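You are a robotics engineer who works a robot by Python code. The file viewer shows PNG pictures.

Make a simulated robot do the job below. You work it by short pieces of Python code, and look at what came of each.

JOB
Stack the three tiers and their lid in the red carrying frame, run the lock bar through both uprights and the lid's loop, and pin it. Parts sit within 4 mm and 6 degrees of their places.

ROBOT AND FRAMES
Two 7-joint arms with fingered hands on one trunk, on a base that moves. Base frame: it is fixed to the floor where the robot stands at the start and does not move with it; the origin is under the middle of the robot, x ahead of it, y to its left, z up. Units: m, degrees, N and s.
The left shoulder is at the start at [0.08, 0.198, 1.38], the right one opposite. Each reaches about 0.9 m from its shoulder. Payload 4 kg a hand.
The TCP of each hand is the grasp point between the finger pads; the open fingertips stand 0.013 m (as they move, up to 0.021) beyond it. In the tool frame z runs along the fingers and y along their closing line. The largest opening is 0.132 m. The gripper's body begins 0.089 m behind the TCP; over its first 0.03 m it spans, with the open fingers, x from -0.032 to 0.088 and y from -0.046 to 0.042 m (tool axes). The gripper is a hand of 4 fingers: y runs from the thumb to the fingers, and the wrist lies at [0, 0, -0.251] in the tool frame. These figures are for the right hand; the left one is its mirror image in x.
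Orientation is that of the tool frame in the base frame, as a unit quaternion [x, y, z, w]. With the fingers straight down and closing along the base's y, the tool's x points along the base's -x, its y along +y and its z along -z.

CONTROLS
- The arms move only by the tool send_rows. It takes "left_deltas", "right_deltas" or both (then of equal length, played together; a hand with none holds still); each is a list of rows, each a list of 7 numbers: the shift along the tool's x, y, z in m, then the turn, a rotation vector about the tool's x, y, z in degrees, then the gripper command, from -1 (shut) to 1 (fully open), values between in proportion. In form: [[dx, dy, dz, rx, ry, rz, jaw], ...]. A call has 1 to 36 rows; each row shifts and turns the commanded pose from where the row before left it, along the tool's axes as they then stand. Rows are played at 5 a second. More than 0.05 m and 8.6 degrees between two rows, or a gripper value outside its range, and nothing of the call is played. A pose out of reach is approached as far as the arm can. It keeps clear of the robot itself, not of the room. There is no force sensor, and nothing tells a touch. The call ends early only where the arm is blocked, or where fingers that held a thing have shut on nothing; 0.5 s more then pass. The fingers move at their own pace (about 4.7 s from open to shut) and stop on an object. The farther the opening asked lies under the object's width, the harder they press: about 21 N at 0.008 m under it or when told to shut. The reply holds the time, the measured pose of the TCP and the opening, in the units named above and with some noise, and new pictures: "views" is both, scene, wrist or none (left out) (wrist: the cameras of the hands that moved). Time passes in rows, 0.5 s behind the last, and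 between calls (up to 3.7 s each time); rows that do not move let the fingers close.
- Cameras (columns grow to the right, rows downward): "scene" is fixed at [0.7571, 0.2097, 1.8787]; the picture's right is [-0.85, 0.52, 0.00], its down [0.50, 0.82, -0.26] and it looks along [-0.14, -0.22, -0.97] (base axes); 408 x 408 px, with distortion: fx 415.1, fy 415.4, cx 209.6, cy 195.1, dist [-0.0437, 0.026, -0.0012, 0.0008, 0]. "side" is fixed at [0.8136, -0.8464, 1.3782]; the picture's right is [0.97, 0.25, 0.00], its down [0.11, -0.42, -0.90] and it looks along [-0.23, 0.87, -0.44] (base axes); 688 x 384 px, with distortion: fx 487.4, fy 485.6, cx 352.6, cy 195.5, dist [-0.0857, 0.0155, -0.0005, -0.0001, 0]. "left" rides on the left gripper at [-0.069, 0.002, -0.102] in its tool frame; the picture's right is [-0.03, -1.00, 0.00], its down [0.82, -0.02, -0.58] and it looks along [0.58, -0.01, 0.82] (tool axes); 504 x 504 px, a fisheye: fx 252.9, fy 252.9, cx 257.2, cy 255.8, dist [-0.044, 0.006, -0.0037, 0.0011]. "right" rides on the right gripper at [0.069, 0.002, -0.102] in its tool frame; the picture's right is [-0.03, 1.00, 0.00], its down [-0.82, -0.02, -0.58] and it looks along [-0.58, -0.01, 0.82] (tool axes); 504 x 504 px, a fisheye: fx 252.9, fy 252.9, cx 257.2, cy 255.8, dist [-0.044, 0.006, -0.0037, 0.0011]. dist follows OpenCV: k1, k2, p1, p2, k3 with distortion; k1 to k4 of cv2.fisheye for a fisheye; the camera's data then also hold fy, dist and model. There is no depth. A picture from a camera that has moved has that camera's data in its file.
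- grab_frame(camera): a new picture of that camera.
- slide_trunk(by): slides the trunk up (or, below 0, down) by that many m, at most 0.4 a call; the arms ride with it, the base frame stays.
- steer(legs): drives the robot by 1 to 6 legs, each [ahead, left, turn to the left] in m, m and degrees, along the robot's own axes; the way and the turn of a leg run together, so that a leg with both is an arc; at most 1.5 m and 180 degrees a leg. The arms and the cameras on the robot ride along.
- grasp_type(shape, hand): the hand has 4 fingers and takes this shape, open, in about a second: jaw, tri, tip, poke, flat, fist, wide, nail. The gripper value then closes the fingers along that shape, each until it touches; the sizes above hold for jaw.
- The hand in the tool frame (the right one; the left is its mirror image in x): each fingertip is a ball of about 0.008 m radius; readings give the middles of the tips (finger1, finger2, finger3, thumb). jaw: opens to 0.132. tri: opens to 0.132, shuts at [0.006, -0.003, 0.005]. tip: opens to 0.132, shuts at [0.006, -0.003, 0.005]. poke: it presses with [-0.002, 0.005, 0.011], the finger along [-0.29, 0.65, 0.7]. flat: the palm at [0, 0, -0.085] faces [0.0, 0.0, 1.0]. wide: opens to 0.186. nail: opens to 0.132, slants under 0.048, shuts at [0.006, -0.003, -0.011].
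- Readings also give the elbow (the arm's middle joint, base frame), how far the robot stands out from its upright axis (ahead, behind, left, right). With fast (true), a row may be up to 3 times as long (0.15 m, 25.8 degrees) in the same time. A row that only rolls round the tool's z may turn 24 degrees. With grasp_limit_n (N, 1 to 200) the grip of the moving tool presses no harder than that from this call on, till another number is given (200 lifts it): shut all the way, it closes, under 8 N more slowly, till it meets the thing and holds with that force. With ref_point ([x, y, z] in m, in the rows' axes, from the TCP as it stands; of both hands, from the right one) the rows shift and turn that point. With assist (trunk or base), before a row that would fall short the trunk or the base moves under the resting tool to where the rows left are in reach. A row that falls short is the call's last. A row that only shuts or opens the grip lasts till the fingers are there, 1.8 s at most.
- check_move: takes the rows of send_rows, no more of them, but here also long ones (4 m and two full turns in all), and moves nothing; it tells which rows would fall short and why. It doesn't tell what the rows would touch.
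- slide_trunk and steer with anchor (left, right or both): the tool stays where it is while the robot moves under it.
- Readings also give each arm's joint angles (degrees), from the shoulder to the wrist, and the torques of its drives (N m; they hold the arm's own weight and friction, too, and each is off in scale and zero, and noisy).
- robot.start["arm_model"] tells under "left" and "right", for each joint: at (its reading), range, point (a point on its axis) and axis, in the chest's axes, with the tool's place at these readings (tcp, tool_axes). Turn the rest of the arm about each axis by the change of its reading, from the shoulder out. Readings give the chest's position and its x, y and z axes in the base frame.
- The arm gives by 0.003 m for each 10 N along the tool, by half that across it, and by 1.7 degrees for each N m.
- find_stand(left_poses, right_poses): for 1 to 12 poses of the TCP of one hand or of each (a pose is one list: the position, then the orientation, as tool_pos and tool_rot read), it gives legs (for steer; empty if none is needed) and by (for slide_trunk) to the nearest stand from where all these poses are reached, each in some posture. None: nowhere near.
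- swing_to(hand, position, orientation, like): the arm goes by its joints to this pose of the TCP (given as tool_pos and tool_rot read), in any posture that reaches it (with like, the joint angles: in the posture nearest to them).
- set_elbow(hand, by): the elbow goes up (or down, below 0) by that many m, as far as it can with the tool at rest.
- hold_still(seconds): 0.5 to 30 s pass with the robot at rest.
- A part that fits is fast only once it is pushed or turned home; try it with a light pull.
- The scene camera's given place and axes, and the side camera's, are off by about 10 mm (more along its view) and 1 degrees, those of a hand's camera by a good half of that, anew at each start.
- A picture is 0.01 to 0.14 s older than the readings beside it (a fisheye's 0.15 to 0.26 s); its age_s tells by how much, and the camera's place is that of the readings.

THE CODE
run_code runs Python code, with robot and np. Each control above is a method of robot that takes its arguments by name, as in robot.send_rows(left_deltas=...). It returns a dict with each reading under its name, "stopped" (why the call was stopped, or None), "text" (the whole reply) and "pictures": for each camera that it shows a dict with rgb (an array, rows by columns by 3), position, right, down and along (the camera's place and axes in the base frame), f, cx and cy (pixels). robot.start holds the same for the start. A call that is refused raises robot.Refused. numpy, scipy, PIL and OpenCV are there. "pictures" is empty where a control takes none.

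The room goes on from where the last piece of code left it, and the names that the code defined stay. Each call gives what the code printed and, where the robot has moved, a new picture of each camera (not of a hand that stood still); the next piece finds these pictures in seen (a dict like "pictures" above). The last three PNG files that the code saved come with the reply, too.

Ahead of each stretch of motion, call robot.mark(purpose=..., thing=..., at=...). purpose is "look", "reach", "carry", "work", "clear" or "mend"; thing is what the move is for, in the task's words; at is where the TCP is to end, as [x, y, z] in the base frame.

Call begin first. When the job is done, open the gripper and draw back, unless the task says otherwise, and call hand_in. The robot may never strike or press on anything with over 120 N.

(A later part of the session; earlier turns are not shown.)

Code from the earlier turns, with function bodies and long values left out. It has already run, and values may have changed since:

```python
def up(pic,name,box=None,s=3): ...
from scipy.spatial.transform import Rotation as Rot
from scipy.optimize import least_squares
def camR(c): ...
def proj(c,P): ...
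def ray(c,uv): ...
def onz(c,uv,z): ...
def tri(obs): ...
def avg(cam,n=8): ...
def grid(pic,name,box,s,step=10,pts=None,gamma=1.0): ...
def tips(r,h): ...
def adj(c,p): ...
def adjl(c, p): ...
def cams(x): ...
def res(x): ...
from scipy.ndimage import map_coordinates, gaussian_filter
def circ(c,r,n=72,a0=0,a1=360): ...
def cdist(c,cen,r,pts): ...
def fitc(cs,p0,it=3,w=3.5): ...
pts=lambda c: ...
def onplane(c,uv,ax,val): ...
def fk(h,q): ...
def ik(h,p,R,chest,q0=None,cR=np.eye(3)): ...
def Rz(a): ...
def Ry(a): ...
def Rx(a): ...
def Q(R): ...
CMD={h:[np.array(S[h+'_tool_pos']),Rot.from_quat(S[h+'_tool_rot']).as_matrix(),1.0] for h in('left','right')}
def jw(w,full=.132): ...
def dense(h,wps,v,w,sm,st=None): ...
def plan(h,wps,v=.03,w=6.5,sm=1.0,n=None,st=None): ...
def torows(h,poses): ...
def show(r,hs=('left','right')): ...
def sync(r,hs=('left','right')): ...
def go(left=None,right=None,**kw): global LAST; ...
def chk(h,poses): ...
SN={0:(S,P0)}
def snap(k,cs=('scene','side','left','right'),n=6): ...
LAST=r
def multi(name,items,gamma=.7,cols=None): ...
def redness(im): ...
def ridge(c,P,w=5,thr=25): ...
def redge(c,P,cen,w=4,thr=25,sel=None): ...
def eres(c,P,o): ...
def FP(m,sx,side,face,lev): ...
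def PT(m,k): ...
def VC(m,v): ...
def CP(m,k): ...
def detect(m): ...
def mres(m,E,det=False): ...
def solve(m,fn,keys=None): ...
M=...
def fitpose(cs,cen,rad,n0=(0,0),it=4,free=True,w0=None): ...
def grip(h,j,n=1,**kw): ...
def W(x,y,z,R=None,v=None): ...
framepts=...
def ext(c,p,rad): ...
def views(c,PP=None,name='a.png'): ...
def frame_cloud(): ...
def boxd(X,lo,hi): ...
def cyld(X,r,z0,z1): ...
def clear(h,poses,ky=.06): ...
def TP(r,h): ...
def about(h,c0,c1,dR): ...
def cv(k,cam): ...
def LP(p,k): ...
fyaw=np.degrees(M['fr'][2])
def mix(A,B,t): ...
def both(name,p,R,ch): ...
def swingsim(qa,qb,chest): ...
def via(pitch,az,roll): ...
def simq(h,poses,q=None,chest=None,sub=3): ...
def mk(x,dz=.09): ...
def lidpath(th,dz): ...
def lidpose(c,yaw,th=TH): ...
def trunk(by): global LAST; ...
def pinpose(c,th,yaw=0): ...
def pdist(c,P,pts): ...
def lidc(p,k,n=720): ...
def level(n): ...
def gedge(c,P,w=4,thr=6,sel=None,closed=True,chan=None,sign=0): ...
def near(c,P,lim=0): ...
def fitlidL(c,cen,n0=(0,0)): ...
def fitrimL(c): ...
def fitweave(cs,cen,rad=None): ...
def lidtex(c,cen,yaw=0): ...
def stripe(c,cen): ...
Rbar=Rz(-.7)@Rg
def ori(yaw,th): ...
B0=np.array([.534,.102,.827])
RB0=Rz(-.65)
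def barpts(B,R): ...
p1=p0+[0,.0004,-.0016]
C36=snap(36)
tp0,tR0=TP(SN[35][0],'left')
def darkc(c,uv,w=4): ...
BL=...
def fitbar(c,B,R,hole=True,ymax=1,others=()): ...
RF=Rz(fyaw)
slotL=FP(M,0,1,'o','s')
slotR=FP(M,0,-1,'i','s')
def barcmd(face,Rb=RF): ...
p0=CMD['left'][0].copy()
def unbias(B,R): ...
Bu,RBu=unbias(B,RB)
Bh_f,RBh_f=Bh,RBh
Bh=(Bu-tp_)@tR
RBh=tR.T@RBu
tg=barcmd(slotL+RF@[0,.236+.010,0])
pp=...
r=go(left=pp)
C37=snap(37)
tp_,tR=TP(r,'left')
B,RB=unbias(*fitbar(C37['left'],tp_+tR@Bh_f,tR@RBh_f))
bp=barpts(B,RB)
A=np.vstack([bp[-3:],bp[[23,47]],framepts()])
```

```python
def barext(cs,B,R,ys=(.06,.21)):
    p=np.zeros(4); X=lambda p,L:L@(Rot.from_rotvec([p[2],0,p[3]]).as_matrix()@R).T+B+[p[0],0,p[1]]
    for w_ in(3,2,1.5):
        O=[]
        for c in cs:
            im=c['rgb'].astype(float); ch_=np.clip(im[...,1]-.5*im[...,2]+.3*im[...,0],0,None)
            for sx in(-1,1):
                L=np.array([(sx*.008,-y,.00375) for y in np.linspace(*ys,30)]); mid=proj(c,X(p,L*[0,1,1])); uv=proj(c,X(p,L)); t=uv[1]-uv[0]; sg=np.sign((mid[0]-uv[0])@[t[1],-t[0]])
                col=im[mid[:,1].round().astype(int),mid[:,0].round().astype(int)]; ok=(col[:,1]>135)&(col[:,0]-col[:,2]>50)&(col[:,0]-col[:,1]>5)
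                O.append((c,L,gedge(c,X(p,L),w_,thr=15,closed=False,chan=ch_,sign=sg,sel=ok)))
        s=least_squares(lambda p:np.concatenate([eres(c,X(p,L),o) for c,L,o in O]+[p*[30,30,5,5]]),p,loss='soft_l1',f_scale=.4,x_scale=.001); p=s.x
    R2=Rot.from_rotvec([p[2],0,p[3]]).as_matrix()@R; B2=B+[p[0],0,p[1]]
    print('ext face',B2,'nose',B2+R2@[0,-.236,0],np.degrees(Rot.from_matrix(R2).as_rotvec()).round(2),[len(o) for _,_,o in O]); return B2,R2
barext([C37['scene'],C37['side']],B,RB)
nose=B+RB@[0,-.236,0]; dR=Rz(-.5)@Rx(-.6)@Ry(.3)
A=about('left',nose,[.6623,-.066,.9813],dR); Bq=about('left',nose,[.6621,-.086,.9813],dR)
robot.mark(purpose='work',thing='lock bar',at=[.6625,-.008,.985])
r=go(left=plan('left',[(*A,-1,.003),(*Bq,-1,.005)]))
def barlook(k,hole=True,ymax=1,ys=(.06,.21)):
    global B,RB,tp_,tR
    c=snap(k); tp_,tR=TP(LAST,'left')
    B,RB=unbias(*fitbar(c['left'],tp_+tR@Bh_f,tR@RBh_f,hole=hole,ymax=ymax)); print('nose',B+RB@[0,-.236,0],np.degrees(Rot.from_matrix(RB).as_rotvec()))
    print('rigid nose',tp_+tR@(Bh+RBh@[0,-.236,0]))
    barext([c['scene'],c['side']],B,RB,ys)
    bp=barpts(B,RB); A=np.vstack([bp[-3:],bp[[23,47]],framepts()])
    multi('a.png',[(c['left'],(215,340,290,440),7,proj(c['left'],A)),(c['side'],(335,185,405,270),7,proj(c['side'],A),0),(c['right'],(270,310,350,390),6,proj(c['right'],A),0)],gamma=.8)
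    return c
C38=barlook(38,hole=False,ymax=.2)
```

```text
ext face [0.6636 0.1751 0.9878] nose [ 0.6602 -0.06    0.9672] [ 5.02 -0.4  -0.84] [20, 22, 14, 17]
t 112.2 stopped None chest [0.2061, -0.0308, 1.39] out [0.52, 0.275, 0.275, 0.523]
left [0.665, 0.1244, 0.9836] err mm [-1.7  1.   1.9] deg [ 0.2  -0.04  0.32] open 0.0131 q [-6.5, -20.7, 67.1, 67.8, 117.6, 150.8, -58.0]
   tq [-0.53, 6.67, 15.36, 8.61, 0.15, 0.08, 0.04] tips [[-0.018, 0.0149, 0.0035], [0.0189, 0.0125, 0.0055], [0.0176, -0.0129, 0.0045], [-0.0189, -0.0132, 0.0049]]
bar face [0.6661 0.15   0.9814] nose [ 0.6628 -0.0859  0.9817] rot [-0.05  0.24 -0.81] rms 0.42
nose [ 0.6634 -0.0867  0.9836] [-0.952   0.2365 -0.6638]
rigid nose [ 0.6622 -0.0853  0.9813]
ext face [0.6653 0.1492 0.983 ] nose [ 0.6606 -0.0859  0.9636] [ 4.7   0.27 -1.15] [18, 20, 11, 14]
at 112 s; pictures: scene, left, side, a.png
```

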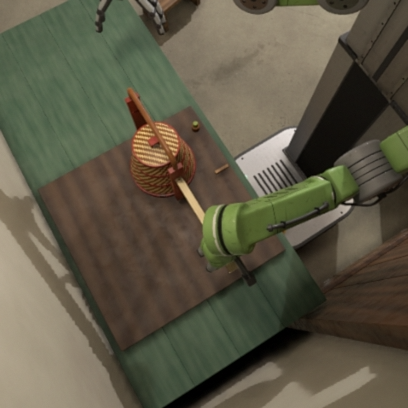

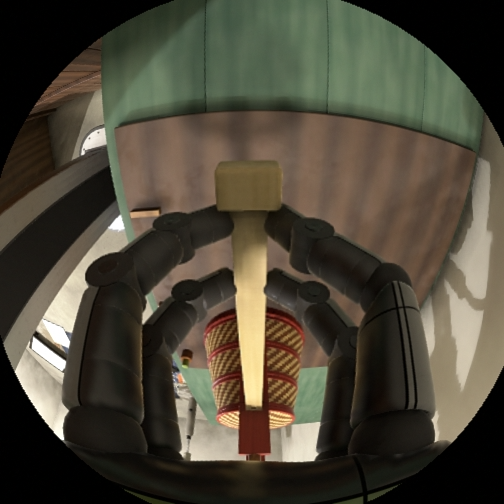

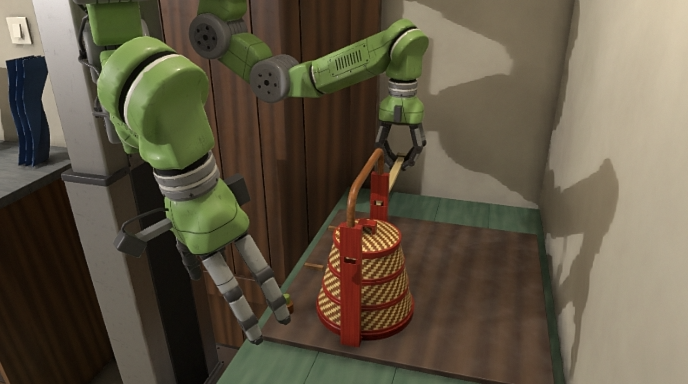

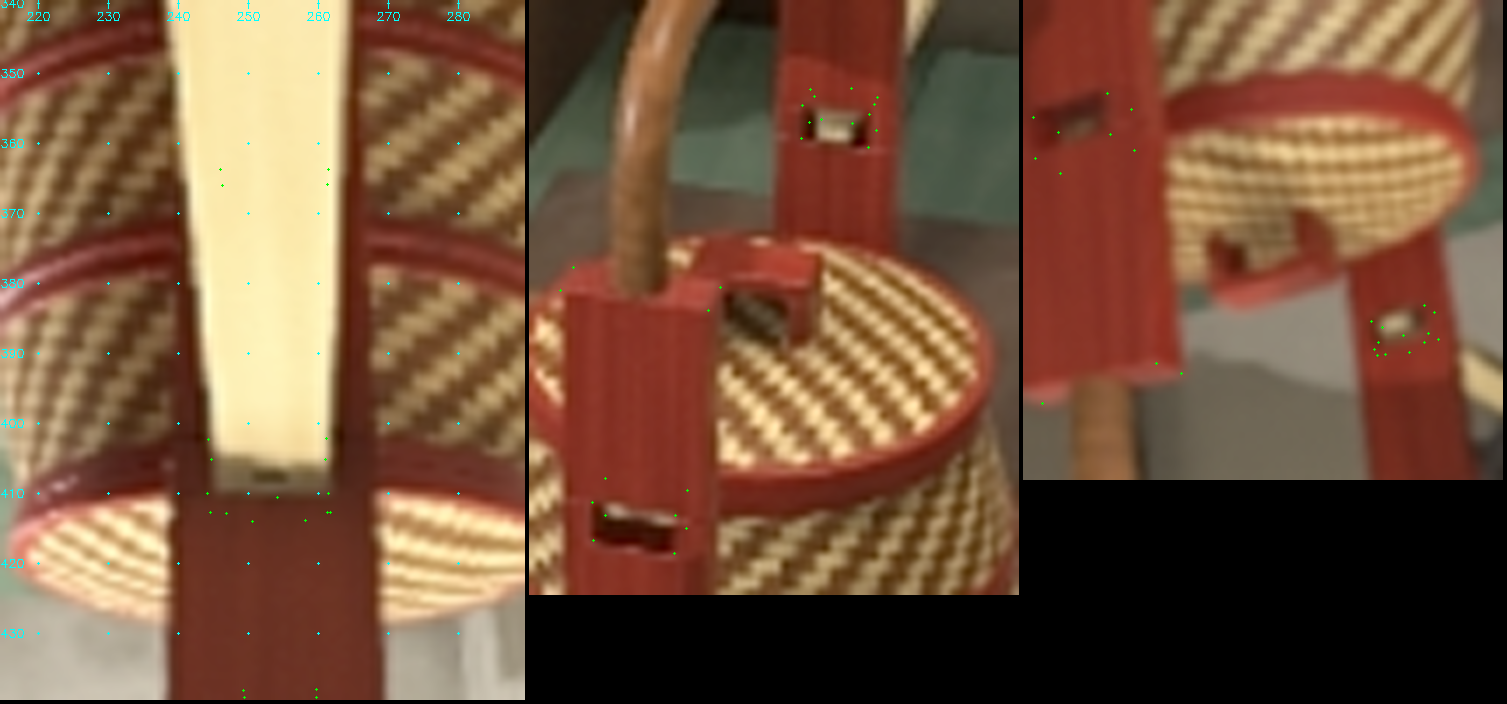

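```python
p0=CMD['left'][0].copy()
r=go(left=plan('left',[(p0+[-.0012,-.072,.0003],)],v=.011))
C39=barlook(39,hole=False,ymax=.135,ys=(.05,.13))
def holepos(c,guess,cams=('scene','side')):
    o=[(c[k],darkc(c[k],proj(c[k],guess)[0],3)) for k in cams]; P,e=tri(o); print('hole',P,e); return P
holepos(C39,B+RB@[0,-.219,.00375]); holepos({k:cv(0,k) for k in('scene','side')},M['hole'])
multi('b.png',[(C39['scene'],(135,125,200,200),8,None,0),(C39['side'],(350,190,400,245),10,None,0)],gamma=.8)
```

```text
t 114.3 stopped None chest [0.2061, -0.0311, 1.39] out [0.519, 0.275, 0.281, 0.524]
left [0.6638, 0.0512, 0.984] err mm [-1.7 -0.2  2. ] deg [ 0.37 -0.04  0.32] open 0.0131 q [-17.1, -16.1, 63.5, 67.2, 116.4, 152.1, -48.4]
   tq [-0.35, 7.65, 15.64, 9.14, 0.02, 0.03, 0.03] tips [[-0.018, 0.0149, 0.0035], [0.0189, 0.0125, 0.0055], [0.0176, -0.0129, 0.0045], [-0.0191, -0.0115, 0.0055]]
bar face [0.6637 0.0791 0.9824] nose [ 0.6607 -0.1569  0.981 ] rot [ 0.36  0.25 -0.73] rms 0.5
nose [ 0.6614 -0.1577  0.9829] [-0.5422  0.2454 -0.5787]
rigid nose [ 0.661  -0.1585  0.9811]
ext face [0.6544 0.0783 0.9537] nose [ 0.6476 -0.1576  0.9509] [ 0.7   0.26 -1.67] [0, 0, 2, 7]
hole [ 0.658  -0.1427  0.9863] [array([-1.1,  0.9]), array([-1.9, -0.4])]
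hole [ 0.5317 -0.1159  0.8303] [array([ 0.1, -0.1]), array([0.2, 0.1])]
at 114 s; pictures: scene, left, side, a.png, b.png
```

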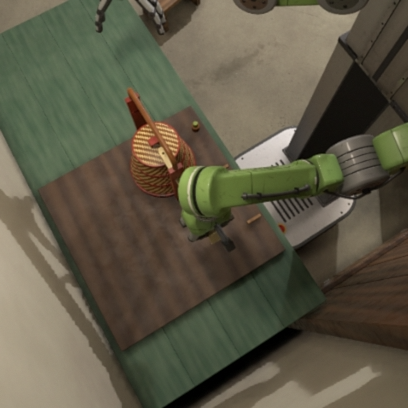

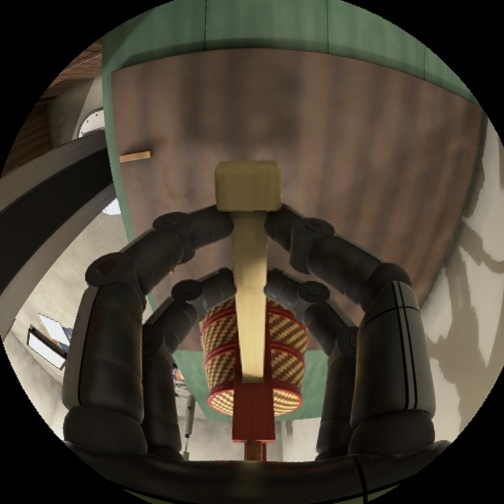

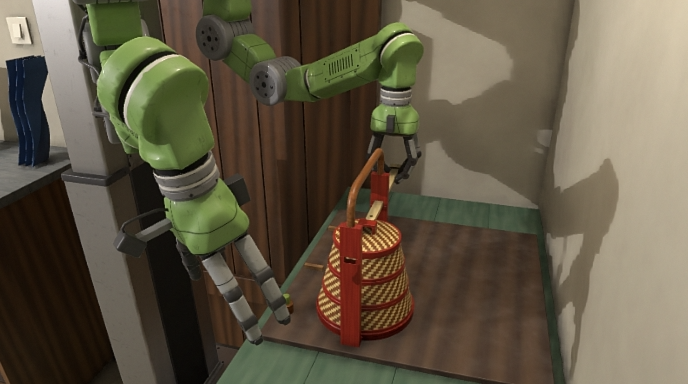

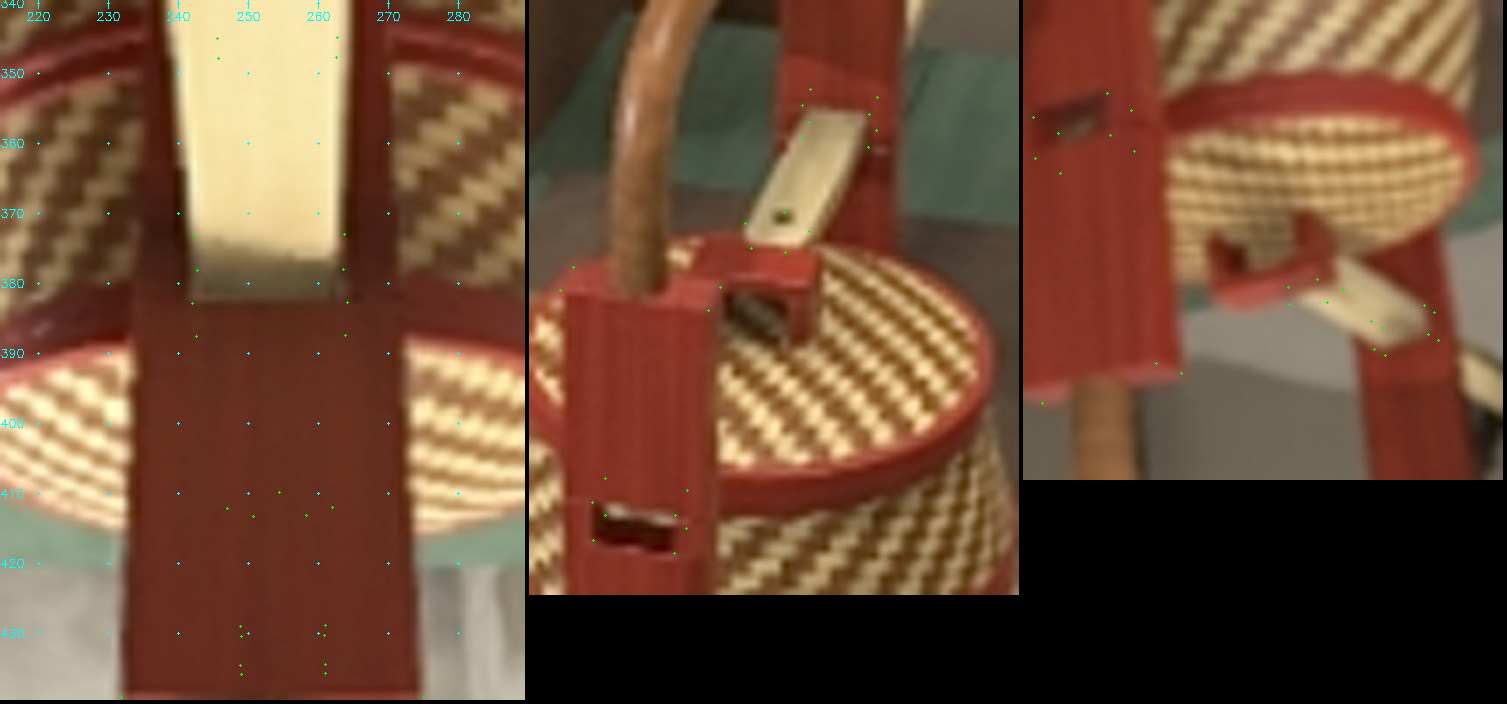

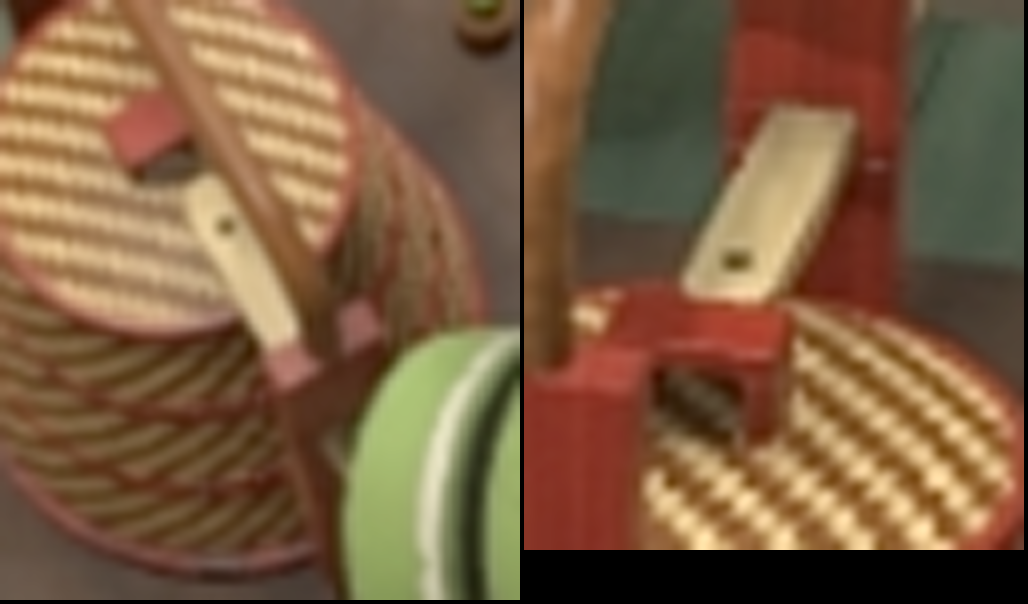

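```python
c=C39
print('hole',tri([(c['scene'],(162.75,152.6)),(c['side'],(370.7,215.6))]))
print('loop top +x,-y',tri([(c['scene'],(135+104/8-.5,125+126/8-.5)),(c['side'],(350+(780-524)/10-.5,190+353/10-.5))]))
print('loop top +x,+y',tri([(c['scene'],(135+129/8-.5,125+169/8-.5)),(c['side'],(350+(795-524)/10-.5,190+310/10-.5))]))
p0=CMD['left'][0].copy(); pp=plan('left',[(p0+[-.0008,-.057,.0003],)],v=.007); clear('left',pp)
```

```text
hole (array([ 0.6608, -0.1401,  0.9847]), [array([-0.,  0.]), array([-0., -0.])])
loop top +x,-y (array([ 0.6767, -0.1819,  0.9918]), [array([-0.3,  0.2]), array([-0.5, -0.1])])
loop top +x,+y (array([ 0.6766, -0.1668,  0.9916]), [array([-0.1,  0. ]), array([-0.1, -0. ])])
clear mm {'fingers': (37.0, 10), 'tips': (38.0, 10), 'palm': (30.0, 10), 'box': (9.0, 10), 'cam': (65.0, 10), 'neck': (39.0, 10), 'wrist': (77.0, 10), 'arm2d': (26.0, 10)}
at 114 s; pictures: none, as the robot has not moved
```

```python
r=go(left=pp)
C40=barlook(40,hole=False,ymax=.085,ys=(.16,.21))
w_=fitweave([C40['scene'],C40['side']],[.662,-.1755,.968]); print(stripe(C40['side'],w_[:3]))
multi('b.png',[(C40['scene'],(125,110,190,185),8,None,0),(C40['side'],(345,105,440,245),5,None,0)],gamma=.8)
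```

```text
t 116.9 stopped None chest [0.2061, -0.0313, 1.39] out [0.518, 0.275, 0.286, 0.524]
left [0.6622, -0.0055, 0.9828] err mm [-2.5  0.1  0.5] deg [ 0.37 -0.04  0.32] open 0.0131 q [-24.6, -10.1, 59.1, 65.6, 116.5, 152.0, -40.8]
   tq [-0.86, 8.9, 15.43, 8.43, -0.07, 0.15, 0.1] tips [[-0.018, 0.0149, 0.0035], [0.0189, 0.0125, 0.0055], [0.0176, -0.0129, 0.0045], [-0.0191, -0.0115, 0.0055]]
bar face [0.6641 0.0222 0.9828] nose [ 0.6616 -0.2137  0.9842] rot [-0.33  0.25 -0.62] rms 0.59
nose [ 0.6622 -0.2145  0.9861] [-1.2301  0.2414 -0.4754]
rigid nose [ 0.6594 -0.2152  0.9799]
ext face [0.6628 0.0214 0.9763] nose [ 0.661  -0.2145  0.9832] [-1.67  0.24 -0.45] [6, 10, 10, 10]
weave [ 0.6618 -0.1749  0.9677  0.0524] [25, 49] 0.23
(np.float64(44.77353564765882), np.float64(11.447773722409964))
at 117 s; pictures: scene, left, side, a.png, b.png
```

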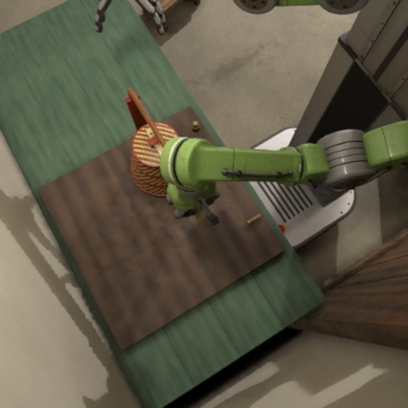

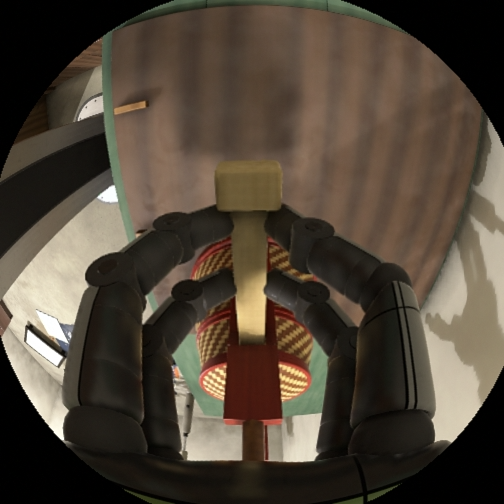

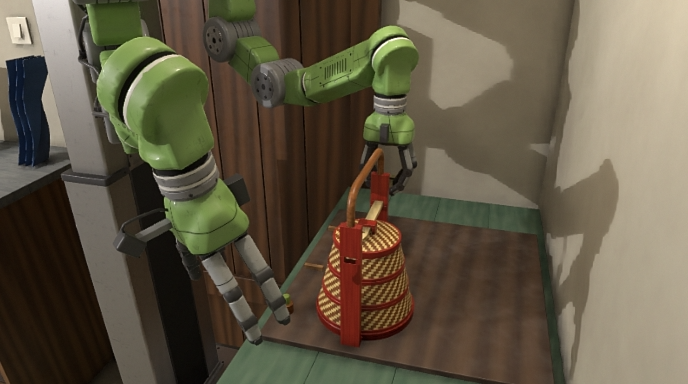

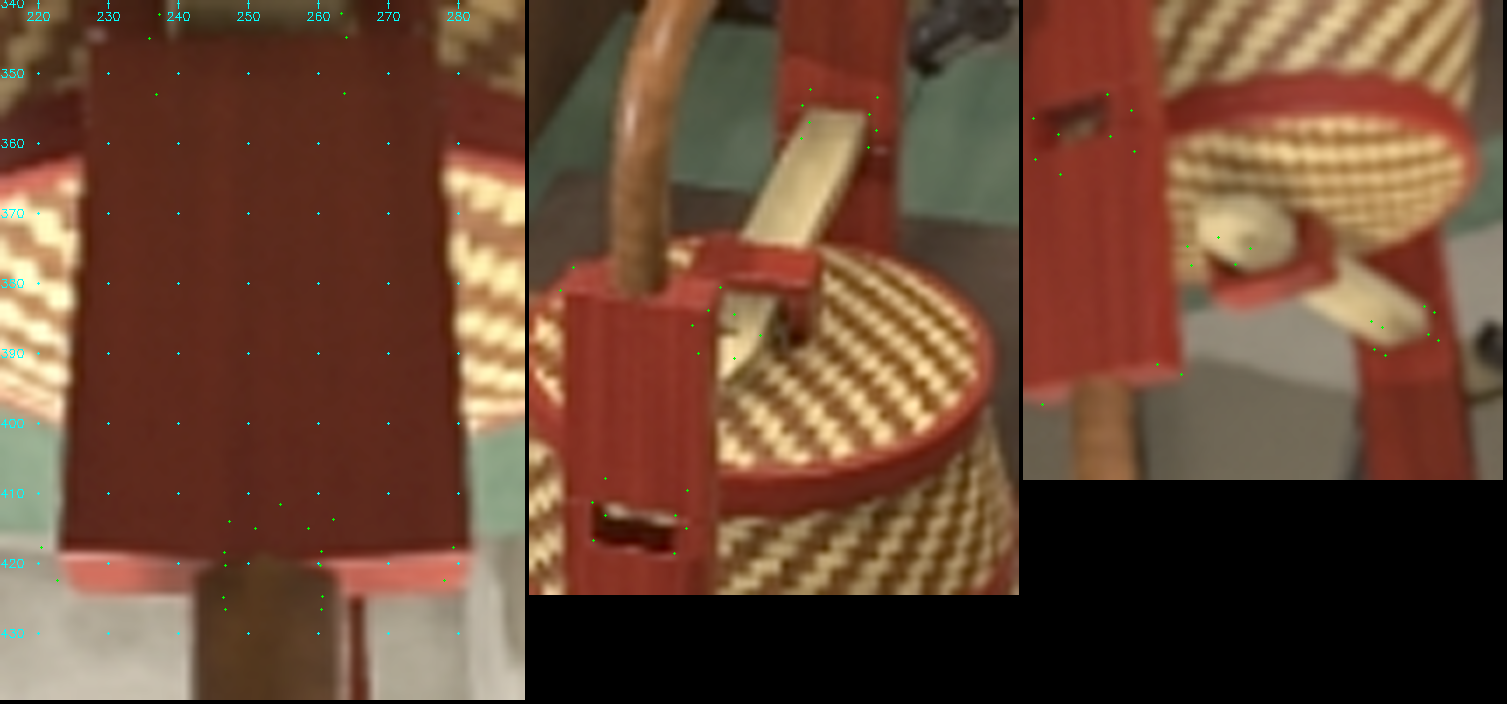

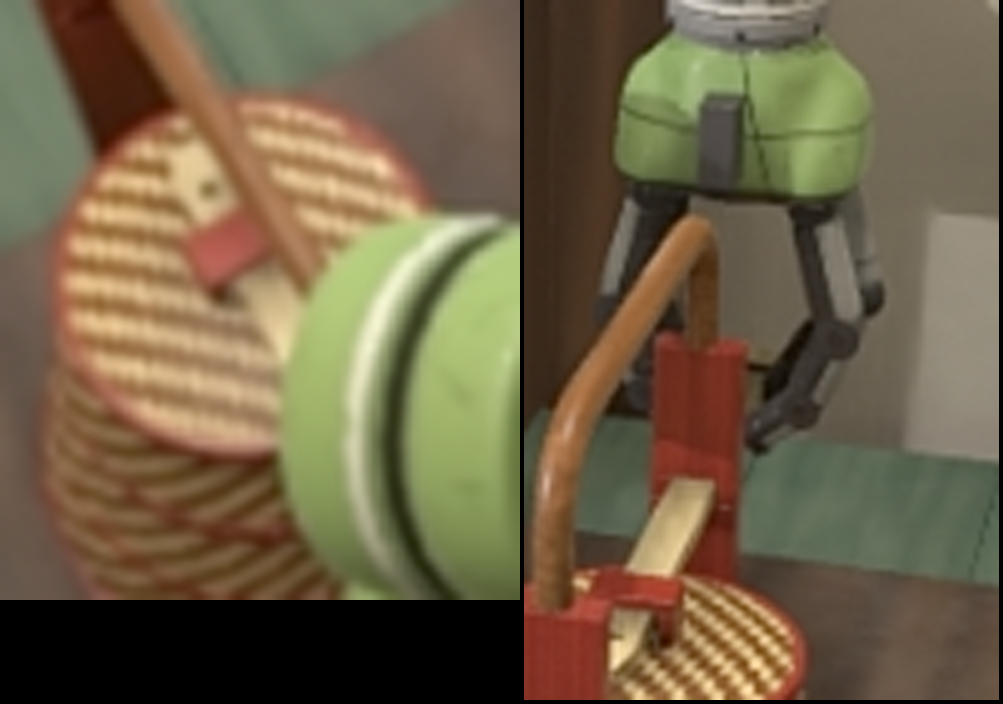

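```python
PF=np.array([.018,0,.005]); Rh=ori(fyaw-.3,22)
p0=CMD['left'][0].copy(); err=tp_-p0
hp=np.array([.6630,.0325,.9795]); tgt=hp-Rh@PF+[.0018,0,-.001]
robot.mark(purpose='reach',thing="lock bar's head",at=tgt.round(3).tolist())
r=grip('left',jw(.04),1)
pp=plan('left',[(tgt,Rh)],v=.014,w=5); chk('left',pp+[(tgt+[-.0012,-.093,0],Rh,0)]); clear('left',pp+[(tgt+[-.0012,-.093,0],Rh,0)])
r=go(left=pp)
C41=snap(41); tp_,tR=TP(r,'left'); print('pinch',tp_+tR@PF)
B,RB=unbias(*fitbar(C41['left'],np.array([.6638,.0222,.982]),RF,hole=False,ymax=.085))
multi('a.png',[(C41['left'],(190,200,310,400),5,proj(C41['left'],barpts(B,RB))),(C41['right'],(270,310,350,390),7,None,0)],gamma=.8)
```

```text
t 118.4 stopped None chest [0.2061, -0.0313, 1.39] out [0.525, 0.275, 0.286, 0.524]
left [0.6622, -0.0058, 0.983] err mm [-2.5 -0.2  0.7] deg [ 0.2  -0.04  0.32] open 0.0393 q [-24.6, -10.1, 59.1, 65.6, 116.5, 152.0, -40.8]
   tq [-0.31, 8.37, 15.6, 8.7, -0.01, 0.01, 0.06] tips [[-0.0182, 0.0262, 0.0051], [0.0177, 0.0275, 0.0053], [0.018, -0.0278, 0.0047], [-0.0193, -0.0278, 0.0051]]
8 rows: every row is in reach
left fingertips at the last pose, as now bent (base frame): [[0.636, -0.027, 0.966], [0.634, -0.06, 0.979], [0.69, -0.061, 0.98], [0.691, -0.027, 0.966]]
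clear mm {'fingers': (11.0, 7), 'tips': (1.0, 7), 'palm': (27.0, 7), 'box': (10.0, 7), 'cam': (62.0, 7), 'neck': (43.0, 0), 'wrist': (81.0, 0), 'arm2d': (34.0, 0)}
t 120.3 stopped None chest [0.2062, -0.0309, 1.39] out [0.526, 0.275, 0.275, 0.523]
left [0.6639, 0.0506, 0.9767] err mm [-1.2 -0.5  0.3] deg [ 0.16 -0.01  0.15] open 0.0394 q [-3.5, -14.3, 51.2, 78.3, 144.0, 147.3, -47.5]
   tq [-0.97, 6.92, 14.74, 8.38, 0.34, 0.33, 0.09] tips [[-0.0182, 0.0277, 0.0054], [0.0177, 0.0275, 0.0053], [0.018, -0.0278, 0.0047], [-0.0193, -0.0278, 0.0051]]
pinch [0.6636 0.032  0.9788]
bar face [0.6642 0.0296 0.9846] nose [ 0.6607 -0.2058  1.0011] rot [-4.   -0.03 -0.85] rms 0.57
at 120 s; pictures: scene, left, side, a.png
```

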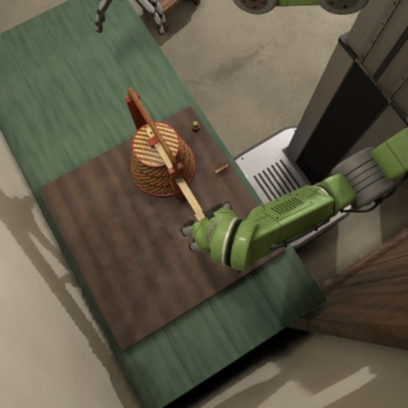

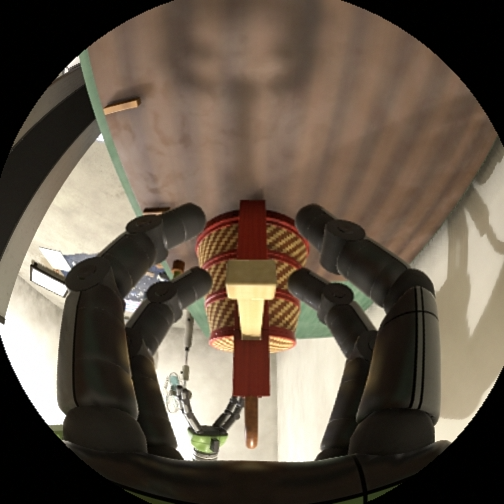

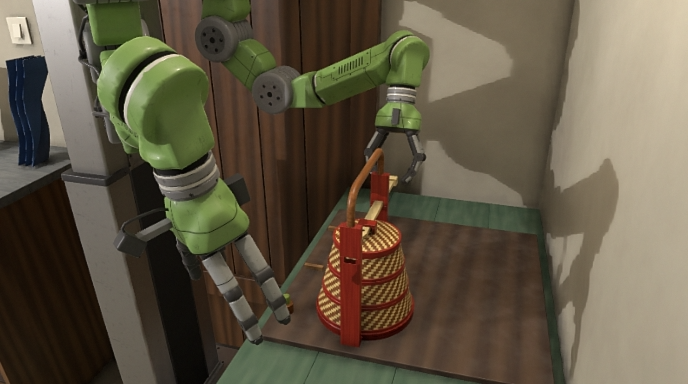

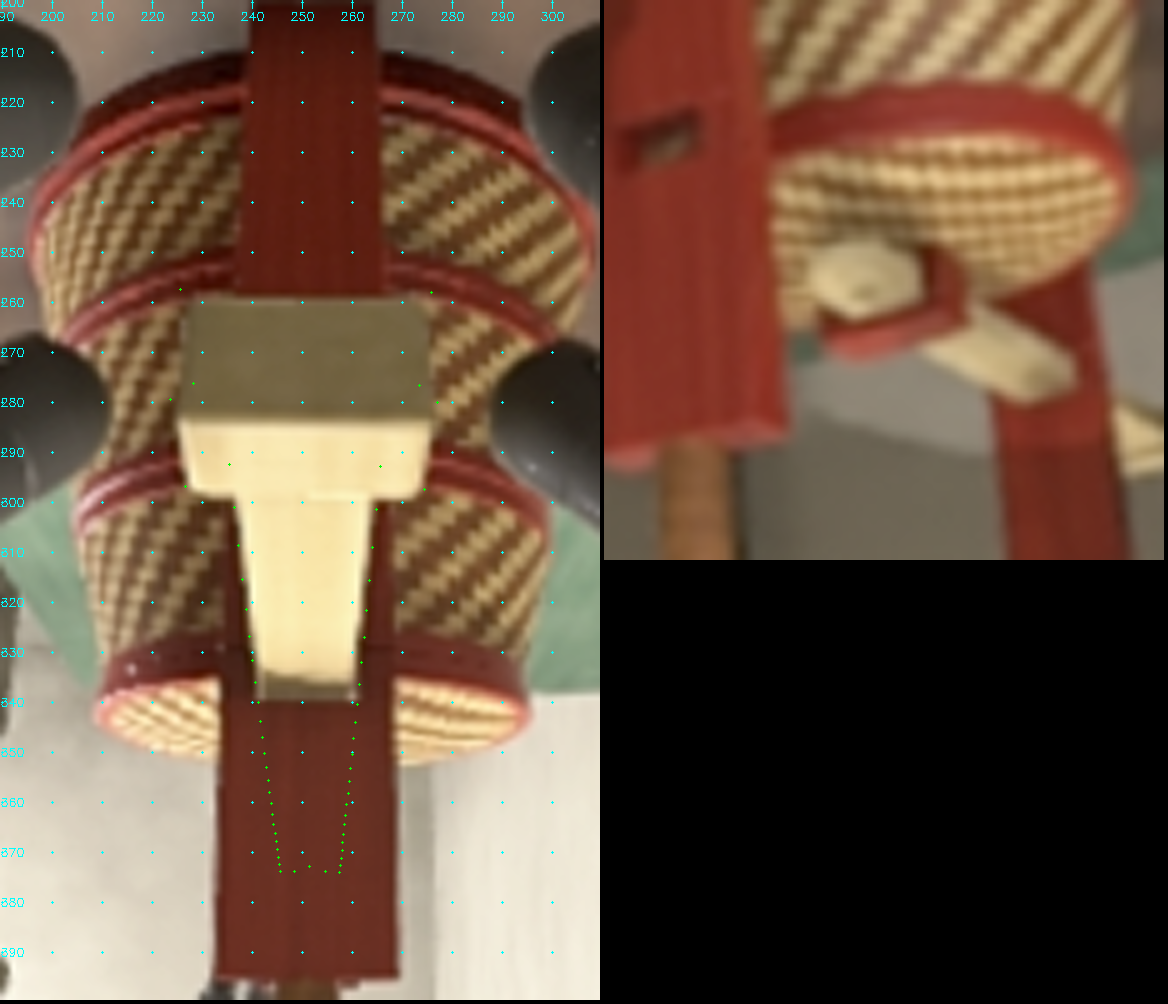

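```python
r=grip('left',-1,2,grasp_limit_n=12)
robot.mark(purpose='work',thing='lock bar',at=[.6627,-.042,.977])
p0=CMD['left'][0].copy()
r=go(left=plan('left',[(p0+[-.0006,-.046,0],)],v=.008))
def look2(k):
    global tp_,tR
    c=snap(k); tp_,tR=TP(LAST,'left'); pin_=tp_+tR@PF; print('pinch',pin_)
    Bn=slotL+RF@[0,pin_[1]-.0105-slotL[1],0]; bp=barpts(Bn,RF); A=np.vstack([bp[-3:],bp[[23,47]]])
    multi('a.png',[(c['scene'],(115,88,170,160),9,proj(c['scene'],A)),(c['side'],(325,220,385,292),9,proj(c['side'],A)),(c['right'],(255,300,320,372),8,None)],gamma=.8)
    return c
C42=look2(42)
```

```text
t 122.4 stopped None chest [0.2061, -0.0309, 1.39] out [0.522, 0.275, 0.275, 0.523]
left [0.6637, 0.0504, 0.9767] err mm [-1.4 -0.7  0.3] deg [0.32 0.15 0.12] open 0.0068 q [-3.5, -14.3, 51.3, 78.3, 144.0, 147.3, -47.5]
   tq [-0.35, 7.01, 14.37, 8.77, 0.46, 0.26, 0.05] tips [[-0.0184, 0.0063, 0.0051], [0.0181, 0.0187, 0.0047], [0.0177, -0.019, 0.0048], [-0.0187, -0.0056, 0.0055]]
t 124.3 stopped None chest [0.2059, -0.0307, 1.39] out [0.52, 0.275, 0.276, 0.523]
left [0.6623, 0.0063, 0.9769] err mm [-2.2  1.2  0.5] deg [0.4  0.22 0.1 ] open 0.0069 q [-10.3, -11.6, 47.4, 80.0, 146.5, 143.4, -38.1]
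   tq [-0.81, 7.27, 13.51, 8.25, 0.65, 0.23, 0.09] tips [[-0.0184, 0.0063, 0.0051], [0.0181, 0.0187, 0.0047], [0.0177, -0.019, 0.0048], [-0.0187, -0.0056, 0.0055]]
pinch [ 0.662  -0.0123  0.9789]
at 127 s; pictures: scene, left, side, a.png
```

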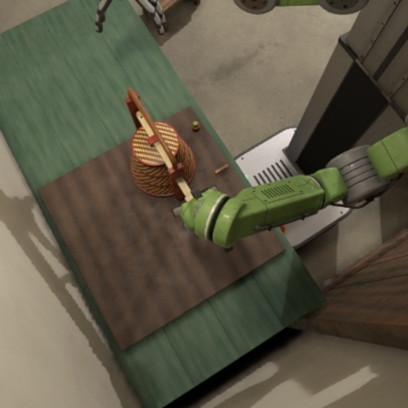

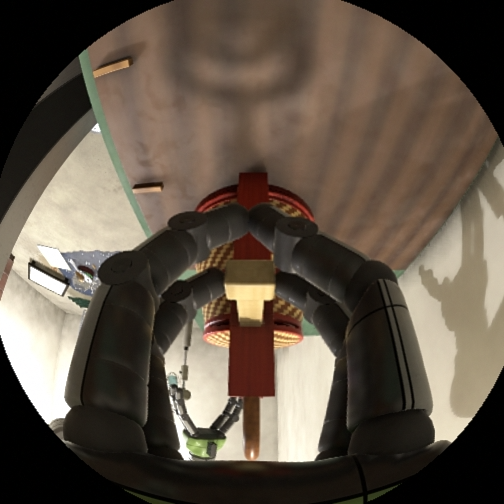

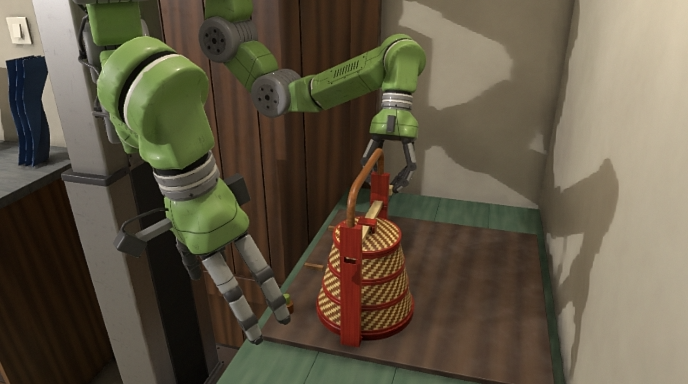

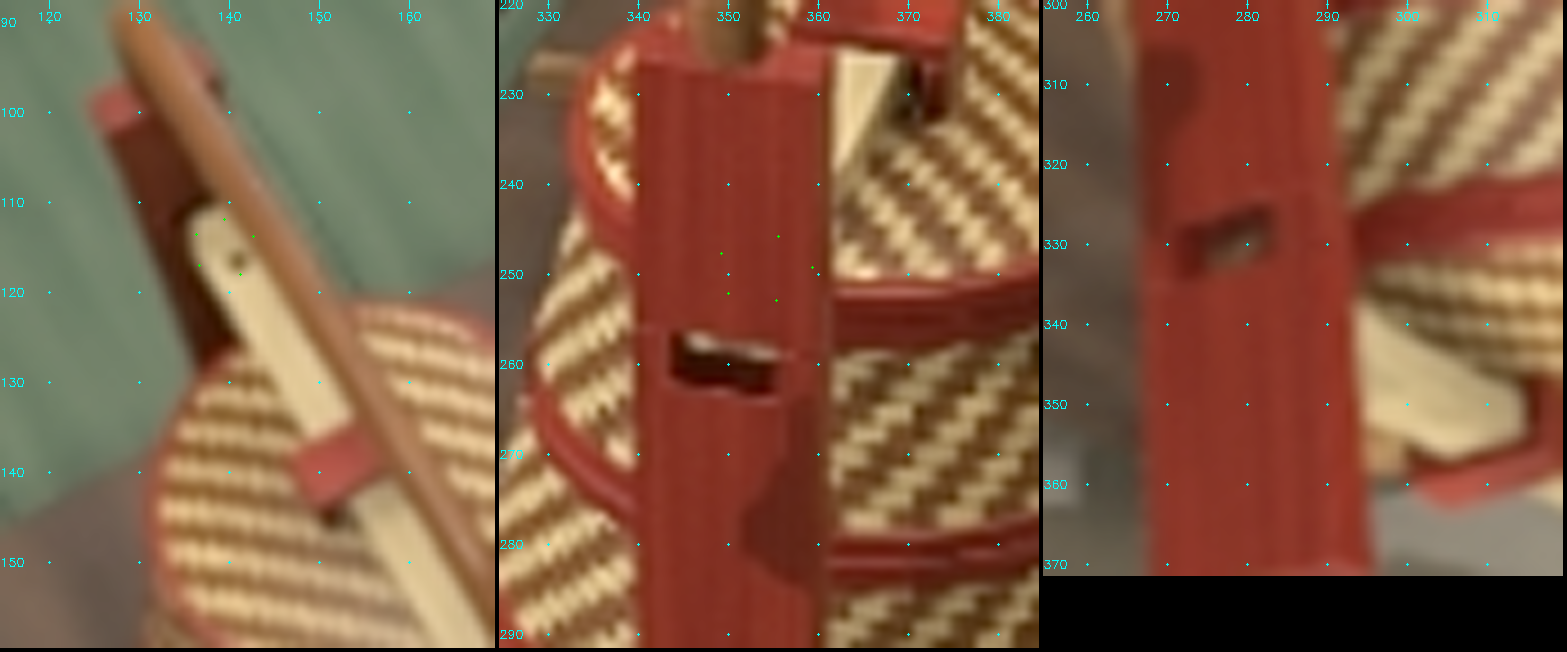

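```python
multi('a.png',[(cv(k,'right'),(288,332,340,372),9,None,5) for k in(40,41,42)]+[(cv(k,'side'),(352,196,404,244),9,None,5) for k in(40,41,42)],gamma=.9,cols=3)
def prof(c,a,b,n=60):
    L=np.linspace(a,b,n); g=c['rgb'][...,1].astype(float); return map_coordinates(g,[L[:,1],L[:,0]],order=3)
for nm,cam,a,b in [('right top edge past loop','right',(299,348),(299,357)),('right top edge before loop','right',(322,360),(322,368)),('right low edge past loop','right',(299,337),(299,346)),('right low edge before loop','right',(325,350),(325,358)),('side left edge','side',(363,214),(372,214)),('side left edge near slot','side',(369,203),(378,203)),('scene left edge','scene',(138,126),(145,124))]:
    o=[]
    for k in(40,41,42):
        v=prof(cv(k,cam),a,b); g=np.abs(np.diff(v)); g=np.clip(g-.5*g.max(),0,None); o.append(((g*np.arange(59)).sum()/g.sum()+.5)/59*np.linalg.norm(np.subtract(b,a)))
    print(nm,np.round(o,2))
for cam in('right','side','scene'):
    c=cv(42,cam); P=np.array([.6607,-.17,.985]); print(cam,[(proj(c,P+d*.001)-proj(c,P))[0].round(2) for d in np.eye(3)])
for k in(40,41,42):
    c=cv(k,'scene'); g=[(150.6,133),(150.6,133),(140.9,116.4)][k-40]; h=darkc(c,g,2); print(k,h,onz(c,h,.9847))
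```

```text
right top edge past loop [4.61 3.82 5.57]
right top edge before loop [3.08 3.45 4.15]
right low edge past loop [2.36 4.   2.64]
right low edge before loop [3.63 3.95 5.19]
side left edge [3.99 3.41 2.52]
side left edge near slot [3.71 3.55 3.2 ]
scene left edge [5.13 5.08 3.68]
right [array([-0.57,  0.17]), array([0.27, 0.15]), array([0.07, 0.58])]
side [array([0.58, 0.08]), array([ 0.14, -0.28]), array([ 0.01, -0.52])]
scene [array([-0.37,  0.21]), array([0.22, 0.34]), array([-0.05, -0.17])]
40 [152.7724 131.5366] [[ 0.654  -0.1976  0.9847]]
41 [151.9583 131.6859] [[ 0.6558 -0.1983  0.9847]]
42 [141.1899 116.7151] [[ 0.6583 -0.2449  0.9847]]
at 127 s; pictures: a.png
```

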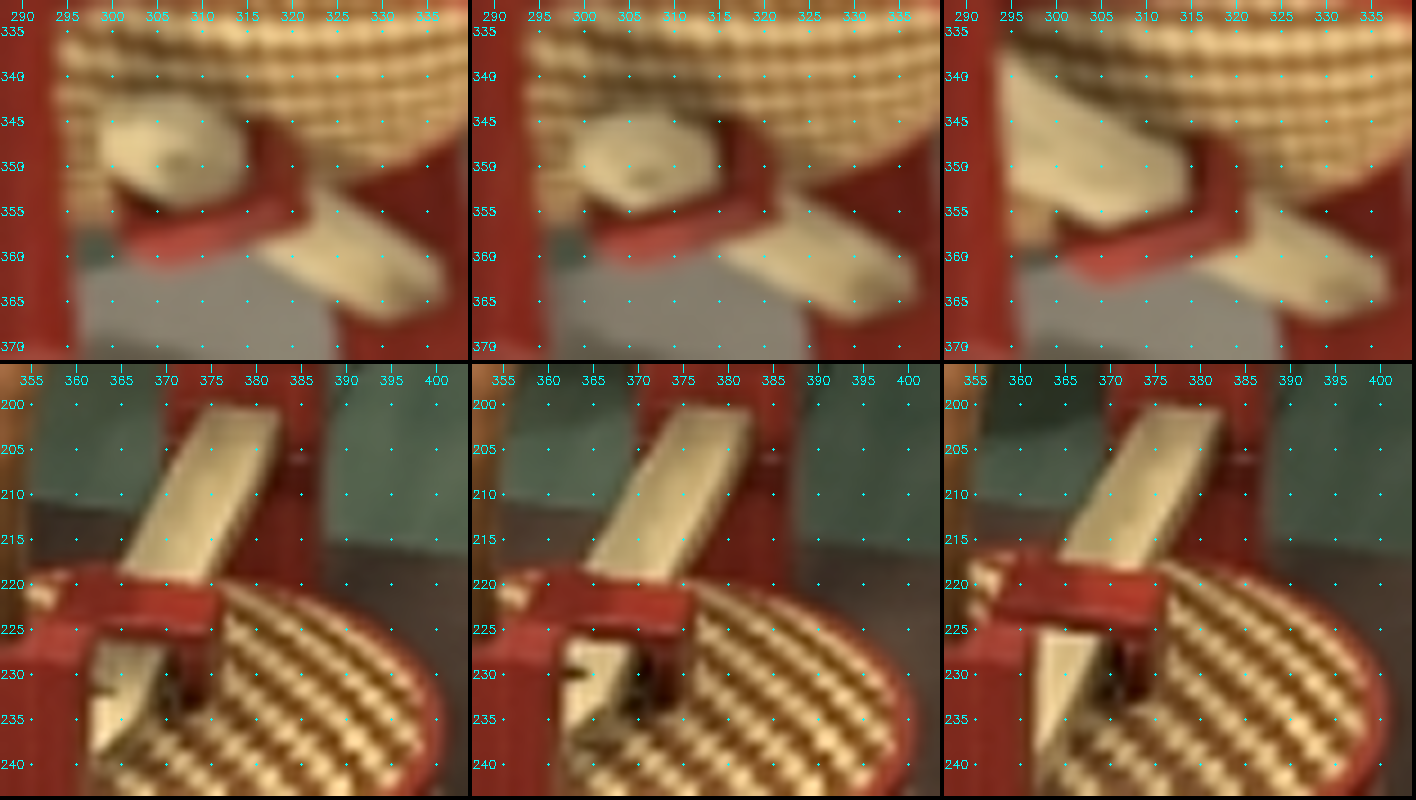

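```python
p0=CMD['left'][0].copy()
robot.mark(purpose='mend',thing='lock bar',at=(p0+[0,0,.003]).round(3).tolist())
pin_=tp_+tR@PF
r=go(left=plan('left',[about('left',pin_,pin_+[0,0,.0031],Rx(1.5))],v=.0015,w=1))
C43=look2(43)
multi('b.png',[(cv(k,'right'),(288,322,340,372),8,None,5) for k in(40,42,43)]+[(cv(k,'side'),(352,196,404,264),8,None,5) for k in(40,42,43)],gamma=.9,cols=3)
def edges(ks):
  for nm,cam,a,b in [('right top edge past loop','right',(299,348),(299,357)),('right top edge before loop','right',(322,360),(322,368)),('right low edge past loop','right',(299,337),(299,346)),('right low edge before loop','right',(325,350),(325,358)),('right loop top','right',(310,358),(310,366)),('right upright top (ref)','right',(336,387),(329,397)),('side left edge','side',(363,214),(372,214)),('side left edge near slot','side',(369,203),(378,203))]:
    o=[]
    for k in ks:
        v=prof(cv(k,cam),a,b); g=np.abs(np.diff(v)); g=np.clip(g-.5*g.max(),0,None); o.append(((g*np.arange(59)).sum()/g.sum()+.5)/59*np.linalg.norm(np.subtract(b,a)))
    print(nm,np.round(o,2))
edges((40,42,43))
h=darkc(C43['scene'],(141.3,118),2); print(h,onz(C43['scene'],h,.9847))
w_=fitweave([C43['scene'],C43['side']],[.662,-.1755,.968]); print(stripe(C43['side'],w_[:3]))
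```

```text
t 128.5 stopped None chest [0.2061, -0.0311, 1.39] out [0.52, 0.275, 0.276, 0.524]
left [0.6642, 0.0054, 0.9805] err mm [-0.3  0.3  0.6] deg [ 0.06 -0.12  0.09] open 0.0069 q [-11.2, -11.6, 48.7, 79.4, 144.0, 144.8, -38.6]
   tq [-0.86, 7.69, 14.24, 8.32, 0.42, 0.18, 0.07] tips [[-0.0184, 0.0063, 0.0051], [0.0181, 0.0187, 0.0047], [0.0177, -0.019, 0.0048], [-0.0187, -0.0056, 0.0055]]
pinch [ 0.6639 -0.0132  0.9821]
right top edge past loop [4.61 5.57 2.24]
right top edge before loop [3.08 4.15 3.04]
right low edge past loop [2.36 2.64 3.17]
right low edge before loop [3.63 5.19 3.7 ]
right loop top [2.25 3.65 1.95]
right upright top (ref) [9.19 6.54 8.1 ]
side left edge [3.99 2.52 4.01]
side left edge near slot [3.71 3.2  3.82]
[141.2167 117.8167] [[ 0.6596 -0.2424  0.9847]]
weave [ 0.6617 -0.1759  0.968   0.0522] [31, 46] 0.26
(np.float64(44.54886145321271), np.float64(11.402439347026418))
at 132 s; pictures: scene, left, side, a.png, b.png
```

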